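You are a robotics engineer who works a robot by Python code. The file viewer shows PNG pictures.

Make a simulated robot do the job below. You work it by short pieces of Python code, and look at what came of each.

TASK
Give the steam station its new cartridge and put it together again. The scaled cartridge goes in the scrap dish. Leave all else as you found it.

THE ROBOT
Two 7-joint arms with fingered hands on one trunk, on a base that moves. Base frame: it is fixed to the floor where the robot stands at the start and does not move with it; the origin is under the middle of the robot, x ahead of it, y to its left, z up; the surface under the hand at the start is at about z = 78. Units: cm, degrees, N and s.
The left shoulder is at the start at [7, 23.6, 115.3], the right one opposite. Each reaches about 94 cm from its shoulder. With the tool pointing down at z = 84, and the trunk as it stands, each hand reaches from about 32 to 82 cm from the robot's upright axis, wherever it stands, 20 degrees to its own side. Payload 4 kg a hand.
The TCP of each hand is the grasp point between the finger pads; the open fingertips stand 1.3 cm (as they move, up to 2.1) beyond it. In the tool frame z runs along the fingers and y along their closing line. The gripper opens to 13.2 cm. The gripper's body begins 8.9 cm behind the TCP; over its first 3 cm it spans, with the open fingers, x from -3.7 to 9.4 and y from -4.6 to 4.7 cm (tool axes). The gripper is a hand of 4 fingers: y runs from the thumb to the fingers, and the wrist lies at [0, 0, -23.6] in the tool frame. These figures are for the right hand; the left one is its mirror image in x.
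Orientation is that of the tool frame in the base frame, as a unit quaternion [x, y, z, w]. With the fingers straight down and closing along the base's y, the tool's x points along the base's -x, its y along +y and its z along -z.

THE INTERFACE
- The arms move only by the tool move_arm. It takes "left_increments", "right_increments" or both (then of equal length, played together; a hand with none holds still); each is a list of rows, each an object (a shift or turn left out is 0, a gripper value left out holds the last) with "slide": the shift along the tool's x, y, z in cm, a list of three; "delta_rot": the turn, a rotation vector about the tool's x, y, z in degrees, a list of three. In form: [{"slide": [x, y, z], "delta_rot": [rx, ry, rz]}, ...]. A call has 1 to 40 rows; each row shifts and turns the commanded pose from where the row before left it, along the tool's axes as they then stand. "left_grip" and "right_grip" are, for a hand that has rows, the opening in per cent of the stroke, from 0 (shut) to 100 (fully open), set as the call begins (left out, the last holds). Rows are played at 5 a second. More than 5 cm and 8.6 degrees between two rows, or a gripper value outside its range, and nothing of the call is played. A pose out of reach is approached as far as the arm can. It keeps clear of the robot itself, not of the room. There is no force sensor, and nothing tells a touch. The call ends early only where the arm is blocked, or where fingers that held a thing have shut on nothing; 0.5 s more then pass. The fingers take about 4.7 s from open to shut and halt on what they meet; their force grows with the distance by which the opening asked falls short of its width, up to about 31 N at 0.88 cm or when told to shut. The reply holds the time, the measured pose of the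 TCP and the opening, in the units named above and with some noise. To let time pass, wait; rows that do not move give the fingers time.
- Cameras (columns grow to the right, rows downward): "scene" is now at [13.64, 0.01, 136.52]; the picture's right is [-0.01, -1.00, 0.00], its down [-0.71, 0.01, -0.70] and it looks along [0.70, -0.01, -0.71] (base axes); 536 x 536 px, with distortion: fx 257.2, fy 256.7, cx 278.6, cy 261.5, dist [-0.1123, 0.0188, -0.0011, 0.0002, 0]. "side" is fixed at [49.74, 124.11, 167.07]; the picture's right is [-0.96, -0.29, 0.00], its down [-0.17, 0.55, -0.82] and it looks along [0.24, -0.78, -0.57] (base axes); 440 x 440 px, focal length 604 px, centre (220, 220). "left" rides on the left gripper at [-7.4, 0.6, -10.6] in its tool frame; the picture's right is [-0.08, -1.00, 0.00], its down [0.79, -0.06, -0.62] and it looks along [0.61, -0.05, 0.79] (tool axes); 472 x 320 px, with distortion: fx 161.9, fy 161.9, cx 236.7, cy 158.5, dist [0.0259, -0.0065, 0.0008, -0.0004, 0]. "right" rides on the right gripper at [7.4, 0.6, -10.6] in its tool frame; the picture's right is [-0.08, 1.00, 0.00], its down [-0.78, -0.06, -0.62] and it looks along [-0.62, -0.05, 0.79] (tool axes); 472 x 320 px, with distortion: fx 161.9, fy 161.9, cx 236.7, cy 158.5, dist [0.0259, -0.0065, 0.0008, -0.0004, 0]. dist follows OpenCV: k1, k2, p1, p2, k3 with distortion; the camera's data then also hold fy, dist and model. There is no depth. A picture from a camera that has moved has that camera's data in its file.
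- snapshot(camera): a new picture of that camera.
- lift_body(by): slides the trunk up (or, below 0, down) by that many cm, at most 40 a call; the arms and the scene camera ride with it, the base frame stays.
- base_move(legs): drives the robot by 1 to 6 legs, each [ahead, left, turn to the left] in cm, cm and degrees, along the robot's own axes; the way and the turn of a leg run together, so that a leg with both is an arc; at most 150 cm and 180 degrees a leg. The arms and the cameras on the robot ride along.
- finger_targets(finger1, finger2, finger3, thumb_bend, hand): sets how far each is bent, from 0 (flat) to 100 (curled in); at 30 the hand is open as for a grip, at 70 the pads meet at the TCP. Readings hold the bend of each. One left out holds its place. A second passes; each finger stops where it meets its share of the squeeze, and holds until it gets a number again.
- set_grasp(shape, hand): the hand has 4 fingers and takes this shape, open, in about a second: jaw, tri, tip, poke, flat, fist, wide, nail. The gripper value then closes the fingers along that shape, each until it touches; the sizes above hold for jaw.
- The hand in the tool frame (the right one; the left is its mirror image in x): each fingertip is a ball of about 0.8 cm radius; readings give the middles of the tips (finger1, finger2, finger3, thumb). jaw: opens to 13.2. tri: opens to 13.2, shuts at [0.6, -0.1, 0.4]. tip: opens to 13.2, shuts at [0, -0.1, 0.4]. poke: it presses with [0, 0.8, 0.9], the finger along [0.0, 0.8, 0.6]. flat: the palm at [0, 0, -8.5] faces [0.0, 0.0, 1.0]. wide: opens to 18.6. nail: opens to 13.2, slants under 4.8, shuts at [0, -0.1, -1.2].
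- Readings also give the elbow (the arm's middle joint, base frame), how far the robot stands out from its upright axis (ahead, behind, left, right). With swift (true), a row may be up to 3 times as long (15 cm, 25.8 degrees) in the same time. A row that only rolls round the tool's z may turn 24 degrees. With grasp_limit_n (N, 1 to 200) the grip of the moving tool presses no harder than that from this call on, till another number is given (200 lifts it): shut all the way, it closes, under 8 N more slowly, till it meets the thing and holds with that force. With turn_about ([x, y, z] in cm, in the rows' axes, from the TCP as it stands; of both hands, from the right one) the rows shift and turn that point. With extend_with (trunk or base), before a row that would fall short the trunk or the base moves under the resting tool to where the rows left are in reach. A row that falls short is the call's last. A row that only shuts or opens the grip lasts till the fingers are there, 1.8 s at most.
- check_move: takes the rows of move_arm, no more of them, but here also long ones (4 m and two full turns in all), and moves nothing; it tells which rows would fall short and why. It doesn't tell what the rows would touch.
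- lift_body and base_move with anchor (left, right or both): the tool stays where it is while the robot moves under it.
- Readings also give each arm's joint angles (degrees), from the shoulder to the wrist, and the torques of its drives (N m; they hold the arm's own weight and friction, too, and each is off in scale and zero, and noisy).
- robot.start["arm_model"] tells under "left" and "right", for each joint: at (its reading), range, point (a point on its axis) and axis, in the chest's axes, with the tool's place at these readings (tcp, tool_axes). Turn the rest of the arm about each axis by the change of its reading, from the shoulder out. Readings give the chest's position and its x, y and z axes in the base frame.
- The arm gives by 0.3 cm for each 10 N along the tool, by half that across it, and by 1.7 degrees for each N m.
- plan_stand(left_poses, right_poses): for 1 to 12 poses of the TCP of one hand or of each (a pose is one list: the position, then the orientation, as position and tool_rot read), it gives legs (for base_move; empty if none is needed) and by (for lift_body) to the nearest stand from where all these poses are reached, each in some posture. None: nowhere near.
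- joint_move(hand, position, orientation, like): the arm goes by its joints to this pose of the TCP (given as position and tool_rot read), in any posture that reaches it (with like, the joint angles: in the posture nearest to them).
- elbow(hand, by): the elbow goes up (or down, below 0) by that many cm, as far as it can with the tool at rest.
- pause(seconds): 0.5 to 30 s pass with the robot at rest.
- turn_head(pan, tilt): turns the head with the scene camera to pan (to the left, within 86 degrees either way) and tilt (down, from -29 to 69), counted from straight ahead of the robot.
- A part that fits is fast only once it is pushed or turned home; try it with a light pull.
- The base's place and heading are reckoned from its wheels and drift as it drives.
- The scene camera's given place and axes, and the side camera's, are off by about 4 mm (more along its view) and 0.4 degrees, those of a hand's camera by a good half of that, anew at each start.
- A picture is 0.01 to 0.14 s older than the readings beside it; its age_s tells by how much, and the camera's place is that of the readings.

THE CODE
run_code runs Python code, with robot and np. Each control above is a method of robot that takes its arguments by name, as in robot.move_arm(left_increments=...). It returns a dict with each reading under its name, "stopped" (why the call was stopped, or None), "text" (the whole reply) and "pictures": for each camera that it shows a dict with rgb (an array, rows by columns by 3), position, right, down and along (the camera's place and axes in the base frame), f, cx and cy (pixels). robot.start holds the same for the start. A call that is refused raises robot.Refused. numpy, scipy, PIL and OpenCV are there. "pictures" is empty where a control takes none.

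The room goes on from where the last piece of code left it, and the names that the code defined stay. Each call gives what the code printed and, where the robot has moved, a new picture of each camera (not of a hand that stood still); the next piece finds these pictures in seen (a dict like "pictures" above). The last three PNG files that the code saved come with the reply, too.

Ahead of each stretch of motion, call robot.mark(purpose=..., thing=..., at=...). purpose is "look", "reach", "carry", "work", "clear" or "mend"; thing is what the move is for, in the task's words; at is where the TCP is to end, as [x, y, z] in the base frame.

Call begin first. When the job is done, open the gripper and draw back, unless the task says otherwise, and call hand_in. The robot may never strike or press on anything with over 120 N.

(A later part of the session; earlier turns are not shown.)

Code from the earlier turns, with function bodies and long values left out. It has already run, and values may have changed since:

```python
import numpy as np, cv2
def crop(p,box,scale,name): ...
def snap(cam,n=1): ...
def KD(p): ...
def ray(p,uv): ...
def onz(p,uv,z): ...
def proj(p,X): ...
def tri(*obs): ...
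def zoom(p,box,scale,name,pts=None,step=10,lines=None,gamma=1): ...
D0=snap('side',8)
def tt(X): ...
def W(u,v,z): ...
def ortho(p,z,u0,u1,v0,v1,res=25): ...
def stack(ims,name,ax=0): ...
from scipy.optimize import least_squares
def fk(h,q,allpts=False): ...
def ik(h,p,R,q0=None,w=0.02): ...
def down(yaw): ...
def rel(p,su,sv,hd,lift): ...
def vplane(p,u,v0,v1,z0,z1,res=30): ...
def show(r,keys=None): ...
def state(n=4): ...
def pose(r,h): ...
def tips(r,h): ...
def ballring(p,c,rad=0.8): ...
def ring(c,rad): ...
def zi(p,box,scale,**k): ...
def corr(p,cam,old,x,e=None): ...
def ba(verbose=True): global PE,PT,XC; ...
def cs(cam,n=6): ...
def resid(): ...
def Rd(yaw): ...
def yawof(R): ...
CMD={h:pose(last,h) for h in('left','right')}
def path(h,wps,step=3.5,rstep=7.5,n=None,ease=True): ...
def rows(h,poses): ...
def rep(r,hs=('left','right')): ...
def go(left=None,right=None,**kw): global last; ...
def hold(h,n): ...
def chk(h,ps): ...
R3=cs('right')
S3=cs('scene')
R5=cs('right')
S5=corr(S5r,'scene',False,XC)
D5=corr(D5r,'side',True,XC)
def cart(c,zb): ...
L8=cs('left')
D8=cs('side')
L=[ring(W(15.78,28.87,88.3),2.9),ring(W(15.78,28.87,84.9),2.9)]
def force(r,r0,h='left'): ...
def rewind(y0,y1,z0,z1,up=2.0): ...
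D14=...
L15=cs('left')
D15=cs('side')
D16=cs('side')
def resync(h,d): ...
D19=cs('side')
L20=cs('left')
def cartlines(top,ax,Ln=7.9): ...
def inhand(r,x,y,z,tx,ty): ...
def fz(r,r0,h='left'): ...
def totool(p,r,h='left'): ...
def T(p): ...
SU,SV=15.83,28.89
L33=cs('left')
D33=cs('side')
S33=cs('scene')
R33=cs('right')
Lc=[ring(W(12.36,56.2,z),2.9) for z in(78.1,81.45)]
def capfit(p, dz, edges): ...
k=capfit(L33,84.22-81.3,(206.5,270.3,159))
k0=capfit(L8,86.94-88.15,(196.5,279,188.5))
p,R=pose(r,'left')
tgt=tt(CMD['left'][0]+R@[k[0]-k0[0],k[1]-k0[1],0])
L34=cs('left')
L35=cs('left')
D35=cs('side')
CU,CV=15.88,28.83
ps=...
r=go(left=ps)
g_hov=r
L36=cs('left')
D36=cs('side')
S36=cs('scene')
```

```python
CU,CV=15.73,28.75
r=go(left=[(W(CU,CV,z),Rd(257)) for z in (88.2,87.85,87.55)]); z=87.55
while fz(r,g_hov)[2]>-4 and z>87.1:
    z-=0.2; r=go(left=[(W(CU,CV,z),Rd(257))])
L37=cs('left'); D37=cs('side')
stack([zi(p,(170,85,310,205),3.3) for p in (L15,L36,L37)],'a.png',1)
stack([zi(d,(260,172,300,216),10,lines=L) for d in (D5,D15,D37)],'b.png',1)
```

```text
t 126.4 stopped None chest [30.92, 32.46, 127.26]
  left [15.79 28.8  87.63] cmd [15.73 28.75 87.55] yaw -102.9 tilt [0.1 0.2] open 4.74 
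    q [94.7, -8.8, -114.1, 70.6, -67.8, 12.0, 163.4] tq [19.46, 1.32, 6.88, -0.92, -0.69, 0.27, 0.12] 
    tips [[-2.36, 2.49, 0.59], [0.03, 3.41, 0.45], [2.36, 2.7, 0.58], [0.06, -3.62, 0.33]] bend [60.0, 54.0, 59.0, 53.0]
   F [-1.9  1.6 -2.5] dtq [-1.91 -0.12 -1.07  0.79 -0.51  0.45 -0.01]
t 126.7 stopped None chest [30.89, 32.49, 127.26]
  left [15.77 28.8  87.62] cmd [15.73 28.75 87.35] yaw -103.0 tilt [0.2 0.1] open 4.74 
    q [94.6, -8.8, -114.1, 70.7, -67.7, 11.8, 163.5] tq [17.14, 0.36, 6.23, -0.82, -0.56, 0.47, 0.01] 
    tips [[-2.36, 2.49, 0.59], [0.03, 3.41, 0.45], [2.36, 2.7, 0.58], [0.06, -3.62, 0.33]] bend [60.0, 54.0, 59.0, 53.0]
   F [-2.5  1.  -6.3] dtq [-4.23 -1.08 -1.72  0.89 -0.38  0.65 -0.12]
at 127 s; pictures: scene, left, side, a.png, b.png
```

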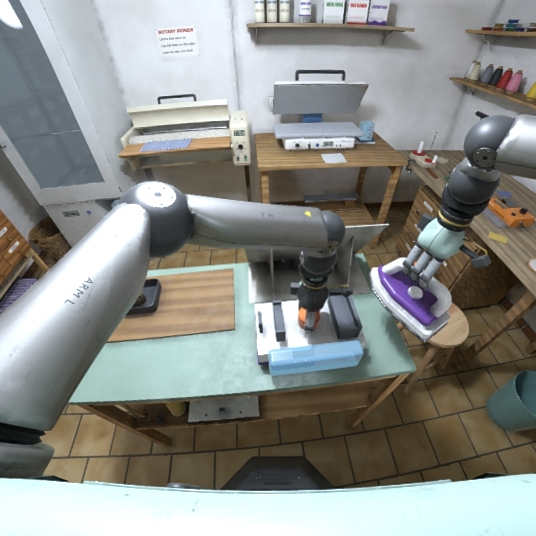

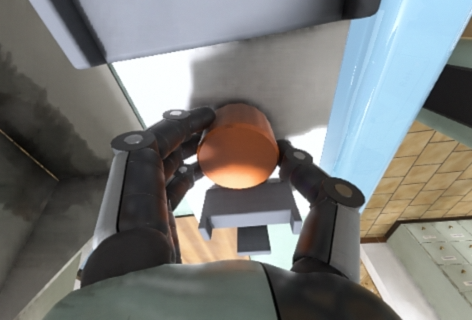

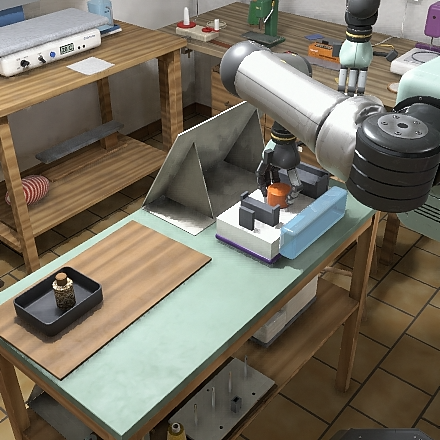

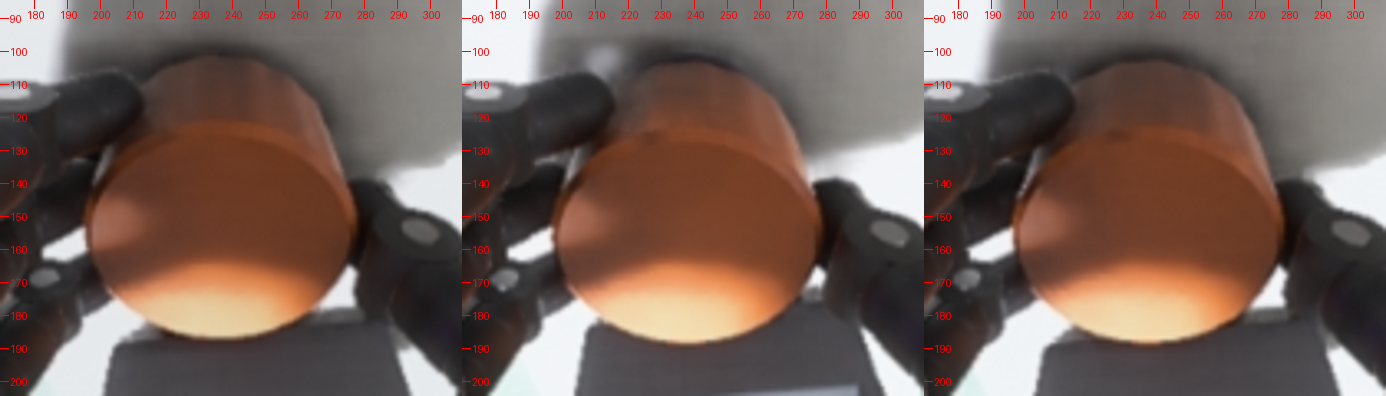

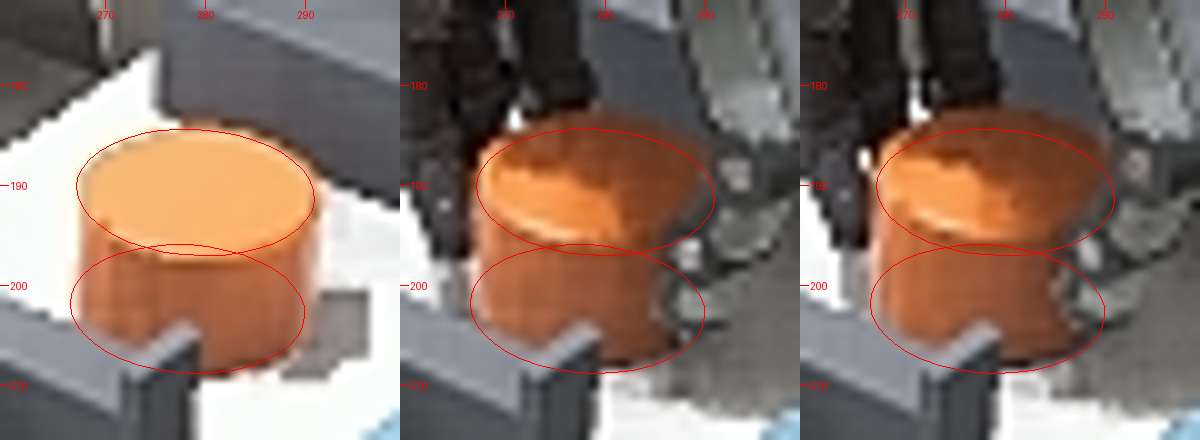

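```python
robot.mark(purpose='work',thing='cap of the steam station',at=W(15.78,28.8,87.0).round(1).tolist())
CU,CV=15.78,28.78
n=39
ps=[(W(CU,CV,87.42-0.27*(i+1)/n),Rd(257-322*(i+1)/n)) for i in range(n)]
r=go(left=ps,left_grip=0,grasp_limit_n=25); fz(r,g_hov)
L38=cs('left'); D38=cs('side')
stack([zi(p,(170,85,310,205),3.3) for p in (L37,L38)],'a.png',1)
stack([zi(d,(260,172,300,216),9,lines=L) for d in (D5,D14,D16,D38)],'b.png',1)
```

```text
t 134.9 stopped None chest [30.86, 32.41, 127.41]
  left [15.81 28.89 87.21] cmd [15.78 28.78 87.15] yaw -65.0 tilt [0.4 0.2] open 4.7 
    q [102.9, -13.1, -128.3, 74.4, -52.7, 22.0, -148.9] tq [18.84, 1.77, 4.91, -2.25, -0.21, 0.09, 0.02] 
    tips [[-2.36, 2.42, 0.51], [0.03, 3.41, 0.45], [2.35, 2.5, 0.5], [0.06, -3.62, 0.33]] bend [60.0, 54.0, 59.0, 53.0]
   F [ 0.6  0.7 -7. ] dtq [-2.53  0.33 -3.04 -0.54 -0.03  0.27 -0.11]
at 135 s; pictures: scene, left, side, a.png, b.png
```

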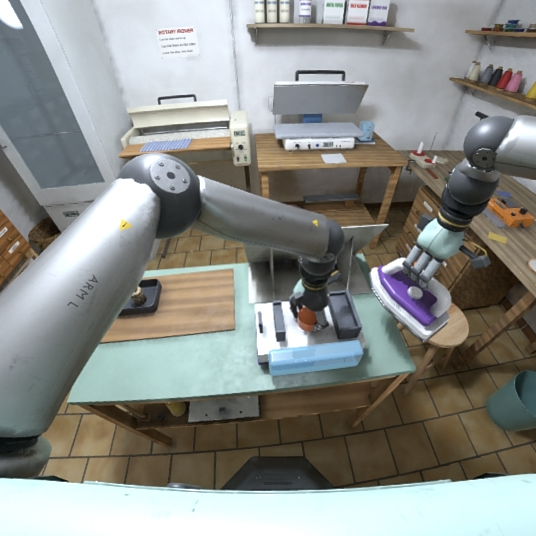

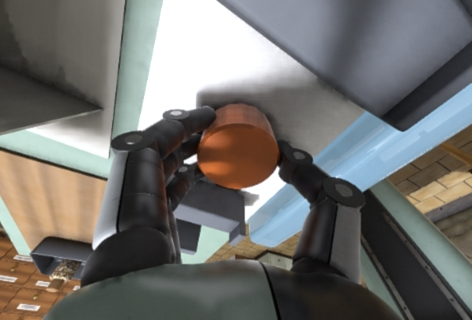

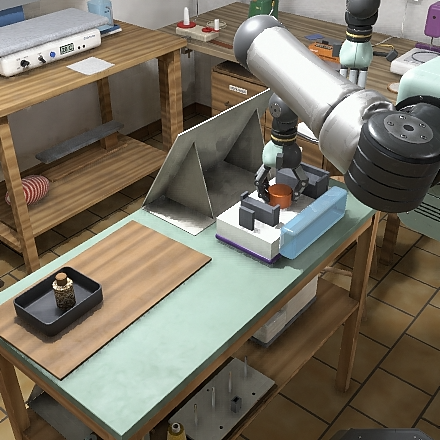

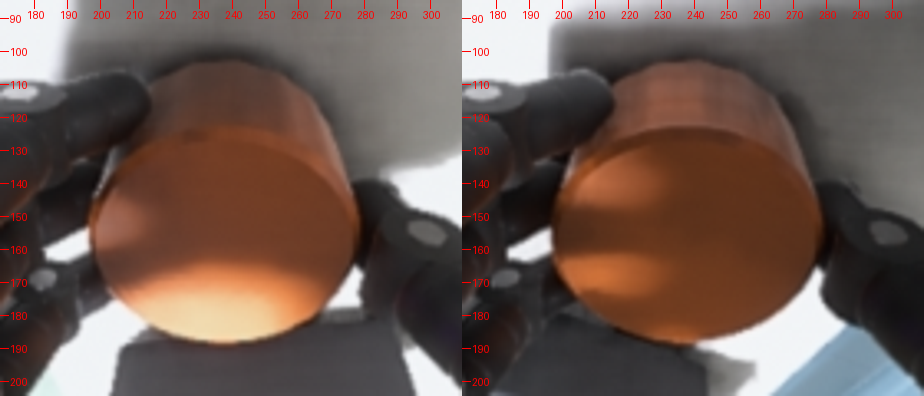

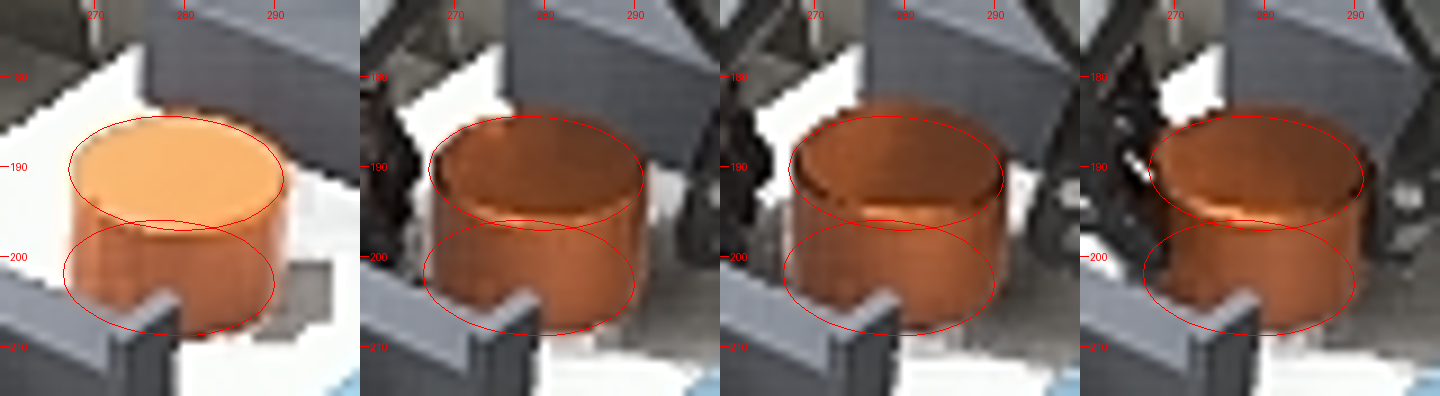

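```python
r=go(left=[(W(CU,CV,87.2),Rd(-65))]*3,left_grip=53)
assert r['left_opening']>6.3
r=go(left=rewind(-65,257,87.2,87.15))
assert not r['stopped']
g_free=r; L39=cs('left'); D39=cs('side')
r=go(left=hold('left',6),left_grip=0,grasp_limit_n=14)
y=257; zc=87.1
for dy in (192,43,43,43):
    n=int(np.ceil(dy/8.4))
    ps=[(W(CU,CV,zc-0.3*dy/360*(i+1)/n),Rd(y-dy*(i+1)/n)) for i in range(n)]; y-=dy; zc-=0.3*dy/360
    r=go(left=ps); fz(r,g_free)
    if r['stopped'] or abs(r['left_joint torques'][6]-0.08)>0.25: break
print('yaw',y)
L40=cs('left'); D40=cs('side')
stack([zi(p,(170,85,310,205),3.3) for p in (L39,L40)],'a.png',1)
stack([zi(d,(260,172,300,216),9,lines=L) for d in (D5,D14,D39,D40)],'b.png',1)
stack([zi(D5,(210,170,320,275),5),zi(D40,(210,170,320,275),5)],'c.png',1)
```

```text
t 136.6 stopped None chest [31.0, 32.47, 127.36]
  left [15.81 28.95 87.09] cmd [15.78 28.78 87.2 ] yaw -65.1 tilt [0.3 0.4] open 6.97 
    q [102.7, -13.1, -128.4, 74.4, -52.6, 21.9, -149.0] tq [20.83, 2.44, 6.53, -3.55, -0.13, -0.17, 0.06] 
    tips [[-2.29, 4.33, 0.47], [0.06, 4.33, 0.56], [2.28, 4.37, 0.5], [-0.04, -4.48, 0.3]] bend [49.0, 49.0, 49.0, 50.0]
t 140.6 stopped None chest [31.0, 32.46, 127.36]
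  left [15.86 28.87 87.02] cmd [15.78 28.78 87.15] yaw -103.3 tilt [-0.3  0.4] open 6.95 
    q [89.5, -8.0, -107.5, 67.3, -73.9, 6.1, 158.4] tq [21.24, 0.02, 7.7, -0.87, -0.14, -0.06, 0.03] 
    tips [[-2.29, 4.33, 0.47], [0.06, 4.33, 0.56], [2.28, 4.37, 0.5], [-0.04, -4.48, 0.3]] bend [49.0, 49.0, 49.0, 50.0]
t 143.4 stopped None chest [31.02, 32.46, 127.35]
  left [15.89 28.88 87.03] cmd [15.78 28.78 87.15] yaw -103.4 tilt [0.  0.4] open 4.71 
    q [89.6, -7.9, -107.5, 67.4, -73.9, 6.0, 158.3] tq [21.14, -0.25, 7.95, -0.91, -0.23, 0.1, 0.06] 
    tips [[-2.32, 2.8, 0.5], [0.03, 3.45, 0.44], [2.32, 2.64, 0.58], [0.0, -3.59, 0.29]] bend [58.0, 54.0, 59.0, 54.0]
t 148.4 stopped None chest [30.96, 32.44, 127.34]
  left [15.65 28.72 86.69] cmd [15.78 28.78 86.94] yaw 64.5 tilt [-0.2 -0.2] open 4.72 
    q [98.4, -10.8, -122.0, 72.3, -59.5, 17.6, -24.3] tq [19.93, 3.1, 4.62, -2.06, -1.28, -0.25, 0.0] 
    tips [[-2.27, 2.65, 0.45], [0.03, 3.45, 0.44], [2.32, 2.64, 0.58], [0.0, -3.59, 0.29]] bend [58.0, 54.0, 59.0, 54.0]
   F [ 1.9  4.  -3.2] dtq [-1.31  3.08 -3.08 -1.19 -1.14 -0.19 -0.03]
t 150.1 stopped None chest [30.93, 32.42, 127.2]
  left [15.72 28.7  86.78] cmd [15.78 28.78 86.9 ] yaw 21.3 tilt [-0.1  0.1] open 4.72 
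    q [99.1, -11.2, -123.0, 72.5, -58.6, 18.5, -66.9] tq [19.39, 2.26, 4.9, -2.77, -0.72, -0.28, 0.02] 
    tips [[-2.27, 2.65, 0.45], [0.03, 3.45, 0.44], [2.32, 2.64, 0.58], [0.0, -3.59, 0.29]] bend [58.0, 54.0, 59.0, 54.0]
   F [ 2.4  2.1 -4.4] dtq [-1.85  2.24 -2.8  -1.9  -0.58 -0.22 -0.01]
t 151.6 stopped None chest [30.97, 32.5, 127.39]
  left [15.73 28.77 86.73] cmd [15.78 28.78 86.87] yaw -21.7 tilt [-0.2  0.1] open 4.71 
    q [98.4, -11.0, -122.3, 72.1, -59.5, 17.8, -110.6] tq [19.12, 2.21, 5.37, -2.76, -0.71, -0.47, -0.01] 
    tips [[-2.19, 2.6, 0.59], [0.0, 3.38, 0.47], [2.28, 2.6, 0.47], [0.0, -3.59, 0.29]] bend [58.0, 54.0, 59.0, 54.0]
   F [ 2.7  1.9 -4.2] dtq [-2.12  2.19 -2.33 -1.89 -0.57 -0.41 -0.04]
t 153.2 stopped None chest [30.92, 32.53, 127.43]
  left [15.69 28.84 86.63] cmd [15.78 28.78 86.83] yaw -64.5 tilt [ 0.1 -0. ] open 4.71 
    q [101.6, -12.8, -127.8, 73.7, -53.3, 21.2, -149.2] tq [18.64, 2.3, 5.28, -2.95, 0.16, -0.48, 0.04] 
    tips [[-2.19, 2.6, 0.59], [0.02, 3.49, 0.48], [2.28, 2.6, 0.47], [0.0, -3.59, 0.29]] bend [58.0, 54.0, 59.0, 54.0]
   F [ 3.4 -0.8 -7. ] dtq [-2.6   2.28 -2.42 -2.08  0.3  -0.42  0.01]
yaw -64
at 153 s; pictures: scene, left, side, a.png, b.png, c.png
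```

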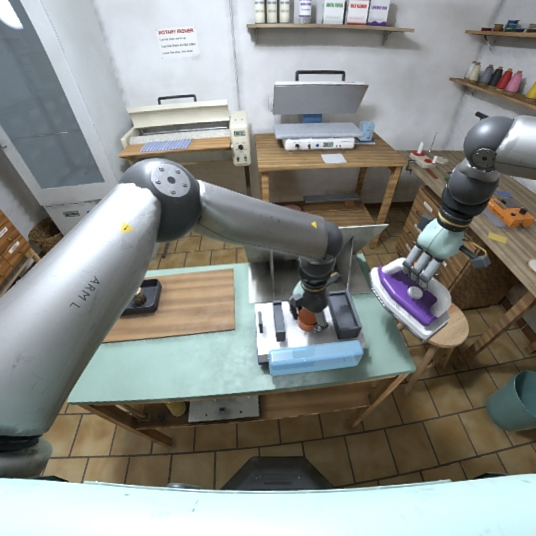

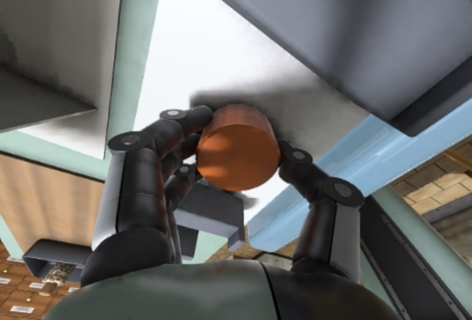

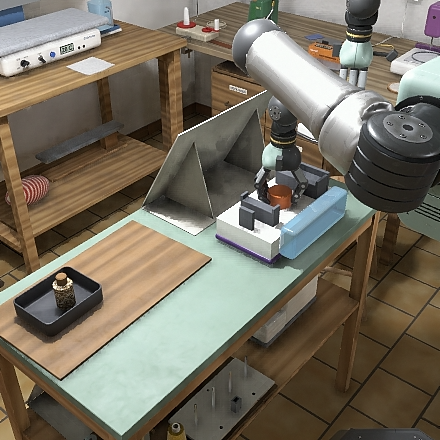

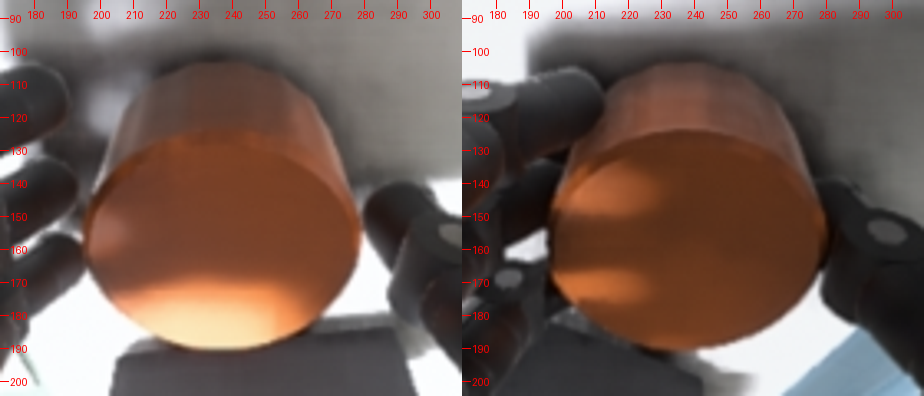

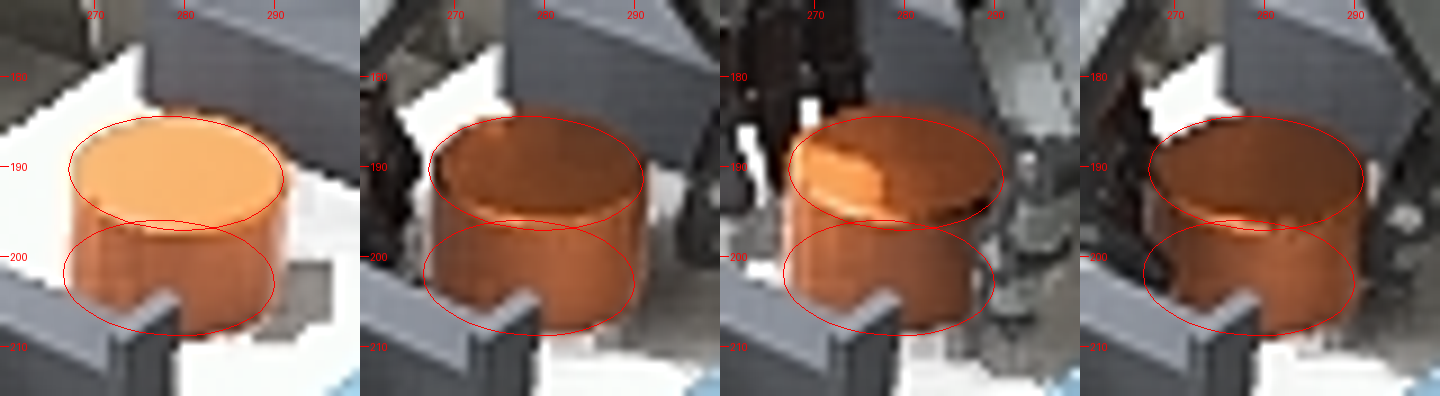

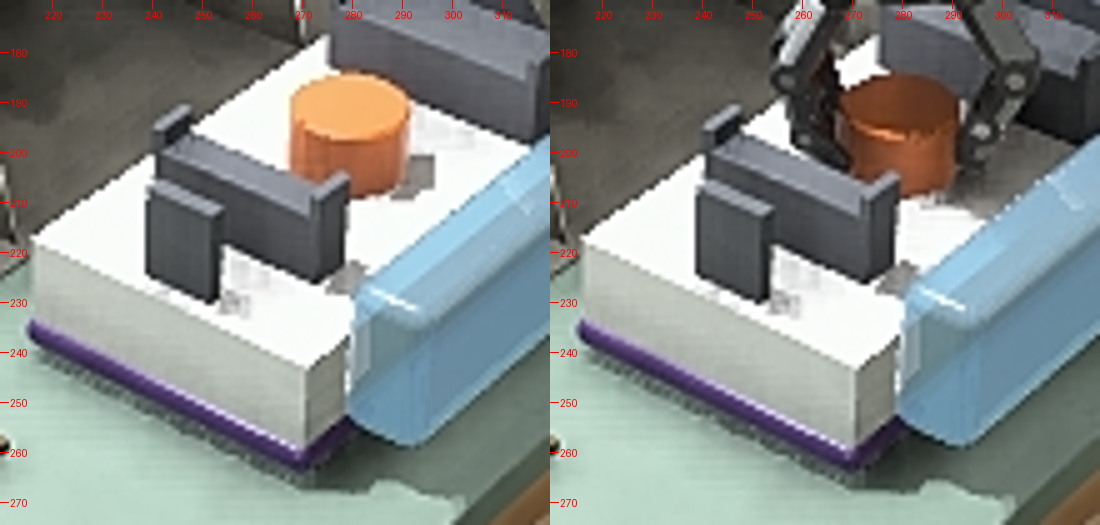

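```python
r=go(left=[(W(CU,CV,86.9),Rd(-64))]*3,left_grip=53)
assert r['left_opening']>6.3
CU,CV=15.76,28.74
r=go(left=rewind(-64,112,86.9,87.05))
assert not r['stopped']
g_free=r; L41=cs('left'); D41=cs('side')
r=go(left=hold('left',6),left_grip=0,grasp_limit_n=20)
y=112; zc=87.0
for dy in (58,)+(16,)*7:
    n=int(np.ceil(dy/8.4))
    ps=[(W(CU,CV,zc-0.3*dy/360*(i+1)/n),Rd(y-dy*(i+1)/n)) for i in range(n)]; y-=dy; zc-=0.3*dy/360
    r=go(left=ps); fz(r,g_free)
    if r['stopped'] or abs(r['left_joint torques'][6]-0.08)>0.25: break
print('yaw',y)
L42=cs('left'); D42=cs('side')
stack([zi(p,(170,85,310,205),3.3) for p in (L41,L42)],'a.png',1)
stack([zi(d,(260,172,300,216),9,lines=L) for d in (D5,D8,D41,D42)],'b.png',1)
stack([zi(D5,(210,170,320,275),5),zi(D42,(210,170,320,275),5)],'c.png',1)
```

```text
t 154.9 stopped None chest [31.0, 32.47, 127.43]
  left [15.68 28.81 86.59] cmd [15.78 28.78 86.9 ] yaw -64.3 tilt [-0.1  0.1] open 7.09 
    q [101.7, -13.0, -127.8, 73.7, -53.4, 21.3, -149.0] tq [20.81, 2.37, 6.5, -3.46, -0.16, -0.15, 0.08] 
    tips [[-2.26, 4.24, 0.5], [0.04, 4.32, 0.45], [2.29, 4.29, 0.46], [0.03, -4.51, 0.43]] bend [49.0, 49.0, 49.0, 48.0]
t 157.6 stopped None chest [30.98, 32.31, 127.28]
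  left [15.77 28.88 86.73] cmd [15.76 28.74 87.05] yaw 111.6 tilt [-0.   0.5] open 7.07 
    q [91.9, -8.7, -111.6, 68.5, -70.4, 9.5, 15.6] tq [20.62, 0.17, 8.03, -1.46, -0.28, 0.0, 0.04] 
    tips [[-2.26, 4.24, 0.5], [0.04, 4.32, 0.45], [2.29, 4.29, 0.46], [0.03, -4.51, 0.43]] bend [49.0, 49.0, 49.0, 48.0]
t 160.3 stopped None chest [30.97, 32.31, 127.28]
  left [15.74 28.88 86.69] cmd [15.76 28.74 87.05] yaw 111.5 tilt [-0.1  0.4] open 4.78 
    q [91.8, -8.7, -111.6, 68.4, -70.4, 9.5, 15.5] tq [22.22, 0.33, 7.86, -1.87, -0.12, -0.33, 0.09] 
    tips [[-2.25, 2.56, 0.5], [0.01, 3.46, 0.49], [2.28, 2.59, 0.48], [0.03, -3.55, 0.37]] bend [59.0, 54.0, 59.0, 54.0]
t 162.1 stopped None chest [30.98, 32.3, 127.32]
  left [15.82 28.91 86.63] cmd [15.76 28.74 86.95] yaw 53.5 tilt [-0.1  0.2] open 4.78 
    q [98.9, -11.4, -123.1, 72.3, -58.8, 18.3, -34.9] tq [19.76, 0.64, 8.13, -1.64, 0.29, 0.38, -0.02] 
    tips [[-2.25, 2.56, 0.5], [-0.02, 3.35, 0.55], [2.28, 2.59, 0.48], [0.03, -3.55, 0.37]] bend [59.0, 54.0, 59.0, 54.0]
   F [-0.8 -1.5 -1.4] dtq [-0.86  0.47  0.1  -0.18  0.57  0.38 -0.06]
t 162.9 stopped None chest [31.0, 32.32, 127.3]
  left [15.84 28.91 86.62] cmd [15.76 28.74 86.94] yaw 38.1 tilt [-0.   0.3] open 4.78 
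    q [99.1, -11.6, -123.4, 72.2, -58.6, 18.5, -49.9] tq [19.84, -0.03, 7.23, -1.78, 0.18, 0.55, -0.28] 
    tips [[-2.25, 2.56, 0.5], [0.03, 3.47, 0.48], [2.28, 2.59, 0.48], [0.03, -3.55, 0.37]] bend [59.0, 54.0, 59.0, 54.0]
   F [-1.  -1.  -2.4] dtq [-0.78 -0.2  -0.8  -0.32  0.46  0.55 -0.32]
yaw 38
at 163 s; pictures: scene, left, side, a.png, b.png, c.png
```

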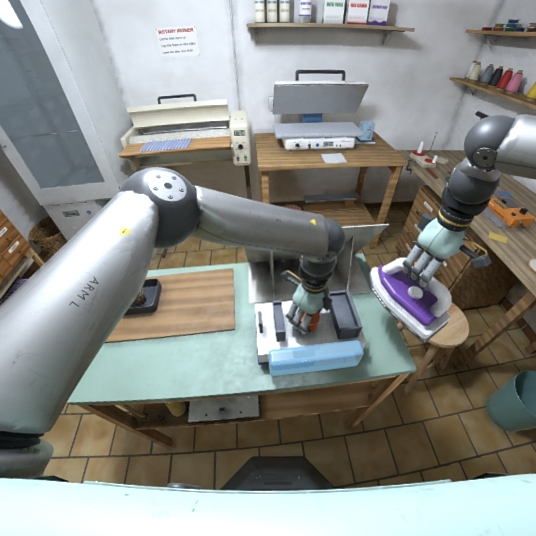

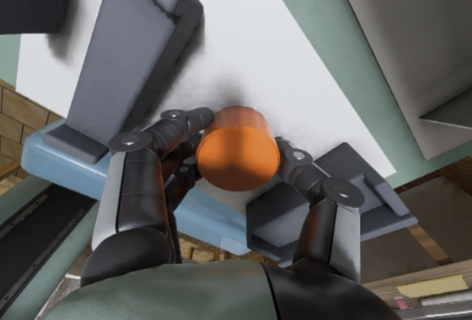

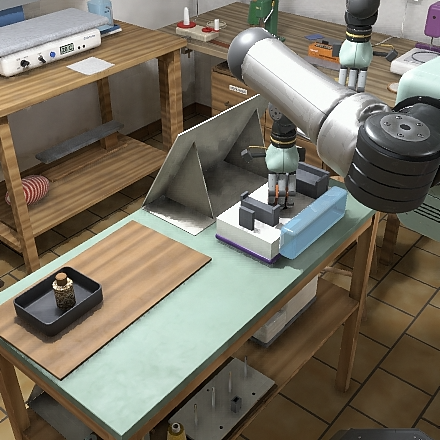

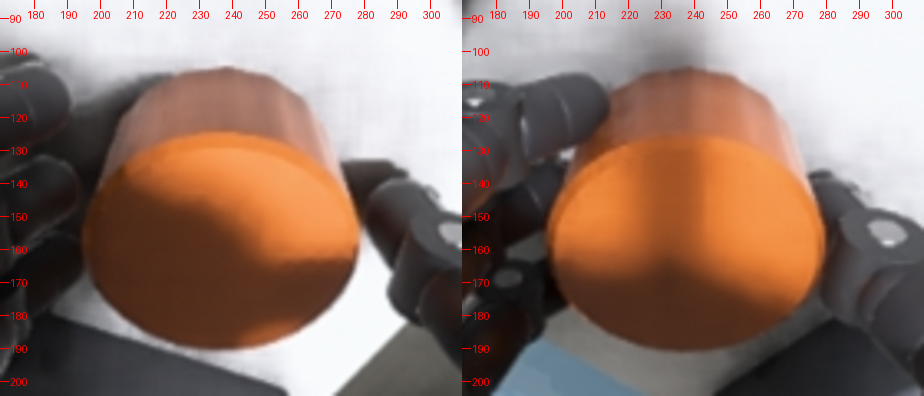

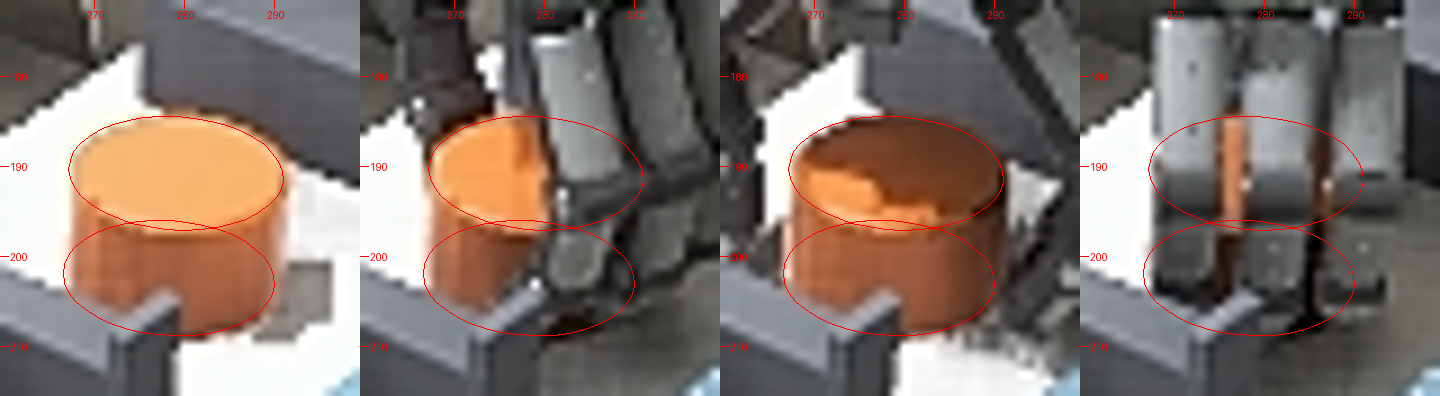

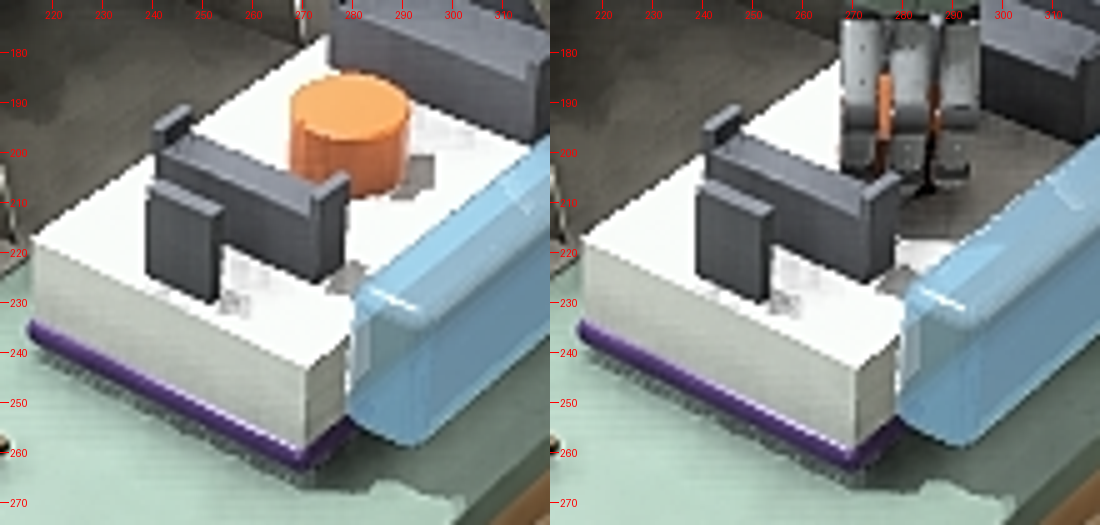

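```python
for k in range(3):
    y-=5
    r=go(left=[(W(CU,CV,zc),Rd(y+2.5)),(W(CU,CV,zc),Rd(y))]); fz(r,g_free)
    if r['stopped'] or abs(r['left_joint torques'][6]-0.06)>0.7: break
print(y)
L43=cs('left'); D43=cs('side')
stack([zi(p,(170,85,310,205),4) for p in (L42,L43)],'a.png',1)
stack([zi(D5,(210,170,320,275),5),zi(D43,(210,170,320,275),5)],'c.png',1)
```

```text
t 163.5 stopped None chest [31.0, 32.32, 127.29]
  left [15.85 28.9  86.62] cmd [15.76 28.74 86.94] yaw 33.4 tilt [0.  0.4] open 4.78 
    q [99.6, -12.0, -124.3, 72.4, -57.7, 19.1, -54.1] tq [20.34, 0.17, 7.24, -1.82, 0.37, 0.38, -0.23] 
    tips [[-2.25, 2.56, 0.5], [0.03, 3.47, 0.48], [2.28, 2.59, 0.48], [0.03, -3.55, 0.37]] bend [59.0, 54.0, 59.0, 54.0]
   F [-0.4 -1.5 -2.7] dtq [-0.28  0.   -0.79 -0.36  0.65  0.38 -0.27]
t 164.3 stopped None chest [30.99, 32.36, 127.15]
  left [15.84 28.87 86.61] cmd [15.76 28.74 86.94] yaw 29.3 tilt [-0.1  0.1] open 4.74 
    q [98.3, -10.9, -121.9, 72.1, -60.0, 17.4, -59.9] tq [19.94, -0.3, 7.48, -1.92, 0.19, 0.24, -0.81] 
    tips [[-2.25, 2.56, 0.5], [0.03, 3.47, 0.48], [2.28, 2.47, 0.51], [0.03, -3.55, 0.37]] bend [59.0, 54.0, 60.0, 54.0]
   F [-0.1 -1.3 -2.4] dtq [-0.68 -0.47 -0.55 -0.46  0.47  0.24 -0.85]
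28
at 164 s; pictures: scene, left, side, a.png, c.png
```

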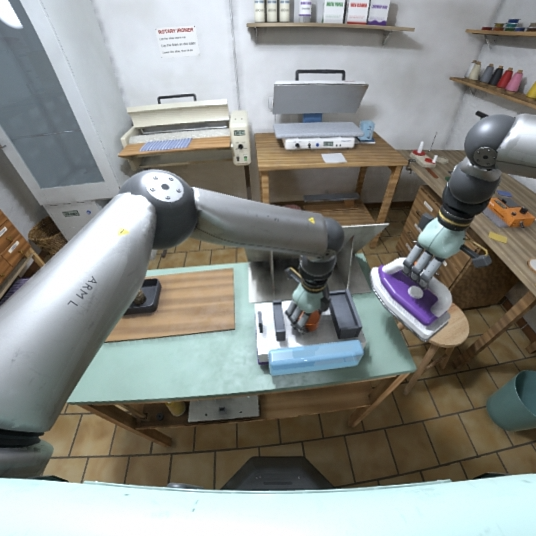

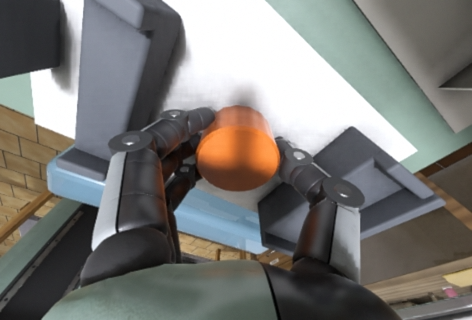

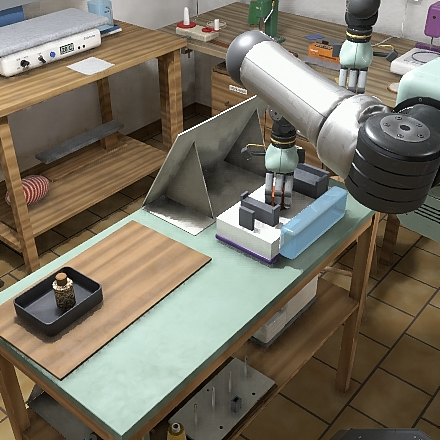

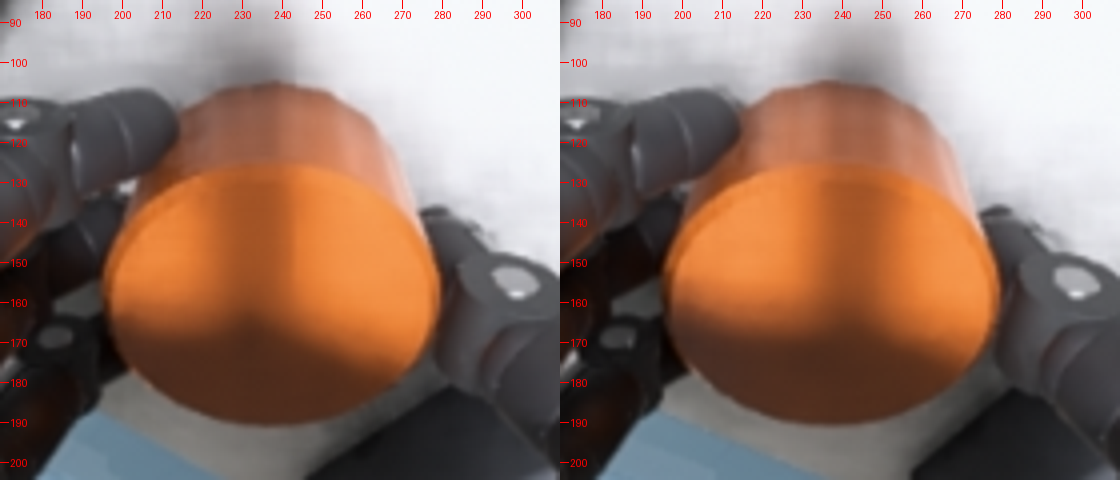

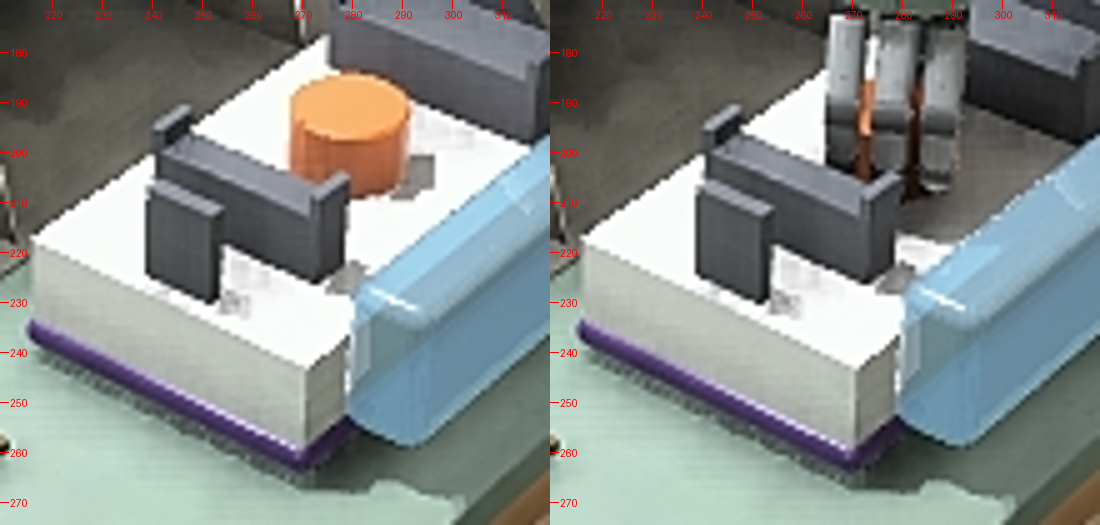

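```python
r=go(left=[(W(CU,CV,zc+0.2),Rd(29)),(W(CU,CV,zc+0.45),Rd(29))]); F=fz(r,g_free)
assert r['left_position'][2]<86.9 and F[2]>4
robot.mark(purpose='clear',thing='cap of the steam station',at=W(6,64,108).round(1).tolist())
r=go(left=hold('left',1),left_grip=48)
assert r['left_opening']>5.9
r=go(left=path('left',[((CU,CV,92),29),((14,38,101),24),((6,64,108),5)],step=3.8))
D44=cs('side'); S44=cs('scene'); R44=cs('right'); rep(r,['right'])
stack([zi(d,(260,172,300,216),9,lines=L) for d in (D5,D44)]+[zi(d,(288,295,328,339),9,lines=L) for d in (S5,S44)],'b.png',1)
stack([zi(R3,(150,0,330,230),3),zi(R44,(150,0,330,230),3)],'c.png',1)
```

```text
t 164.8 stopped None chest [30.95, 32.37, 127.14]
  left [15.85 28.89 86.65] cmd [15.76 28.74 87.39] yaw 29.8 tilt [-0.3  0.3] open 4.74 
    q [98.4, -10.8, -121.7, 72.2, -60.3, 17.4, -59.3] tq [24.3, 1.16, 9.71, -2.34, 0.03, 0.26, -0.57] 
    tips [[-2.25, 2.56, 0.5], [0.03, 3.47, 0.48], [2.28, 2.47, 0.51], [0.03, -3.55, 0.37]] bend [59.0, 54.0, 60.0, 54.0]
   F [-0.5 -0.7  7.4] dtq [ 3.68  0.99  1.68 -0.88  0.31  0.26 -0.61]
t 166.3 stopped None chest [30.99, 32.34, 127.2]
  left [15.63 28.88 87.1 ] cmd [15.76 28.74 87.39] yaw 28.7 tilt [-0.2  0.1] open 6.5 
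    q [98.8, -10.9, -121.7, 72.3, -60.2, 17.8, -60.3] tq [20.54, 1.62, 6.97, -2.71, -0.2, -0.1, 0.09] 
    tips [[-2.34, 4.01, 0.51], [-0.04, 4.07, 0.54], [2.29, 4.03, 0.43], [-0.01, -4.3, 0.21]] bend [50.0, 50.0, 51.0, 50.0]
t 170.2 stopped None chest [30.96, 32.55, 127.32]
  left [  6.25  64.11 107.7 ] cmd [  6.  64. 108.] yaw 4.9 tilt [0. 0.] open 6.37 
    q [138.7, 51.7, -124.0, 133.9, -74.8, 24.5, -92.9] tq [12.47, -5.86, 7.48, -3.3, -0.11, -0.21, 0.1] 
    tips [[-2.34, 4.01, 0.51], [-0.04, 4.07, 0.54], [2.29, 4.03, 0.43], [0.03, -4.19, 0.32]] bend [50.0, 51.0, 51.0, 51.0]
t 170.2 stopped None chest [30.96, 32.55, 127.32]
  right [ 12.47   4.41 105.5 ] cmd [ 12.5   4.5 105.5] yaw 25.1 tilt [-0.2 -0.1] open 2.28 
    q [130.7, 49.9, -130.8, 104.4, -76.2, 22.2, 17.5] tq [32.35, -4.91, 9.54, -3.87, -0.06, -0.03, 0.08] 
    tips [[2.29, 1.75, 0.49], [-0.01, 1.8, 0.49], [-2.26, 1.8, 0.51], [-0.06, -2.09, 0.28]] bend [64.0, 64.0, 64.0, 63.0]
at 170 s; pictures: scene, left, side, b.png, c.png
```

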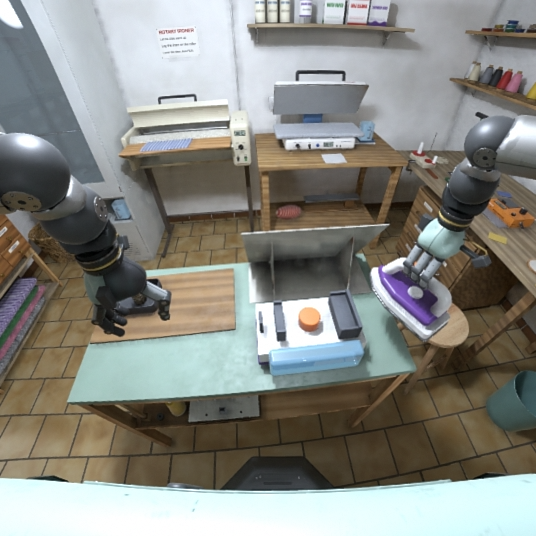

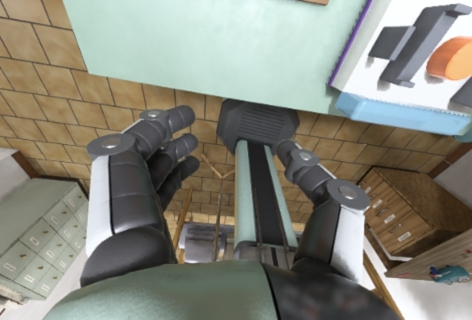

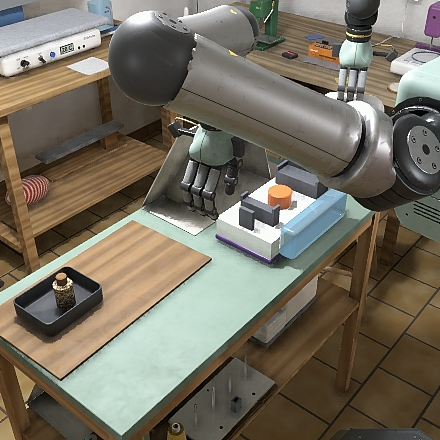

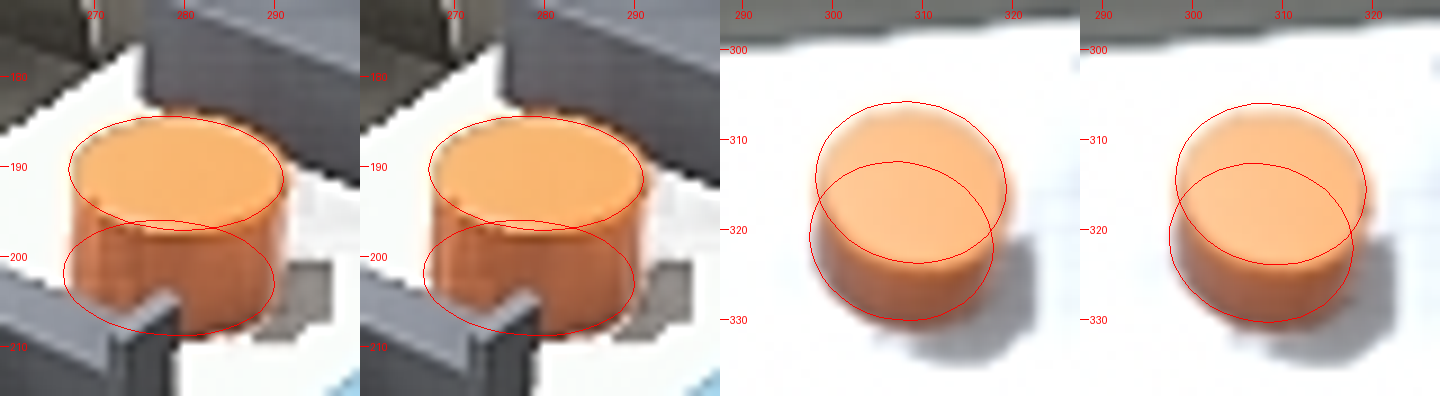

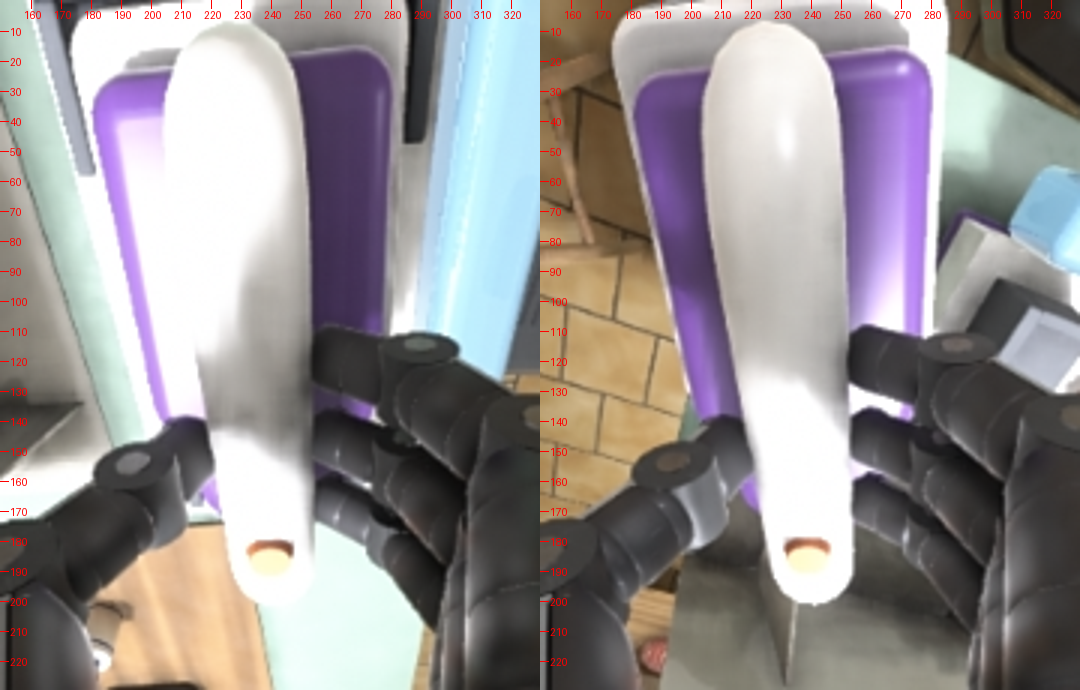

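```python
robot.mark(purpose='carry',thing='iron',at=W(15.72,27.55,100.3).round(1).tolist())
r=go(right=path('right',[((15.72,27.2,105),89.5),((15.72,27.55,102.2),90.3)],step=2.2,rstep=6)); g_ih=r
R45=cs('right'); S45=cs('scene'); D45=cs('side'); L45=cs('left')
stack([zi(R3,(150,0,330,230),3),zi(R45,(150,0,330,230),3)],'a.png',1)
stack([zi(S3,(250,275,375,350),8),zi(S45,(250,275,375,350),8)],'b.png',0)
stack([zi(D0,(230,150,335,235),5),zi(D45,(230,150,335,235),5)],'c.png',1)
```

```text
t 174.1 stopped None chest [31.14, 32.69, 127.35]
  right [ 15.59  27.4  102.14] cmd [ 15.72  27.55 102.2 ] yaw 90.2 tilt [0.1 0.1] open 2.27 
    q [122.0, 20.7, -123.4, 103.3, -62.5, 24.0, -15.9] tq [37.25, 1.78, 8.5, -4.45, 0.16, -0.2, 0.08] 
    tips [[2.29, 1.75, 0.49], [-0.01, 1.8, 0.49], [-2.26, 1.8, 0.51], [-0.06, -2.09, 0.28]] bend [64.0, 64.0, 64.0, 63.0]
at 174 s; pictures: scene, right, side, a.png, b.png, c.png
```

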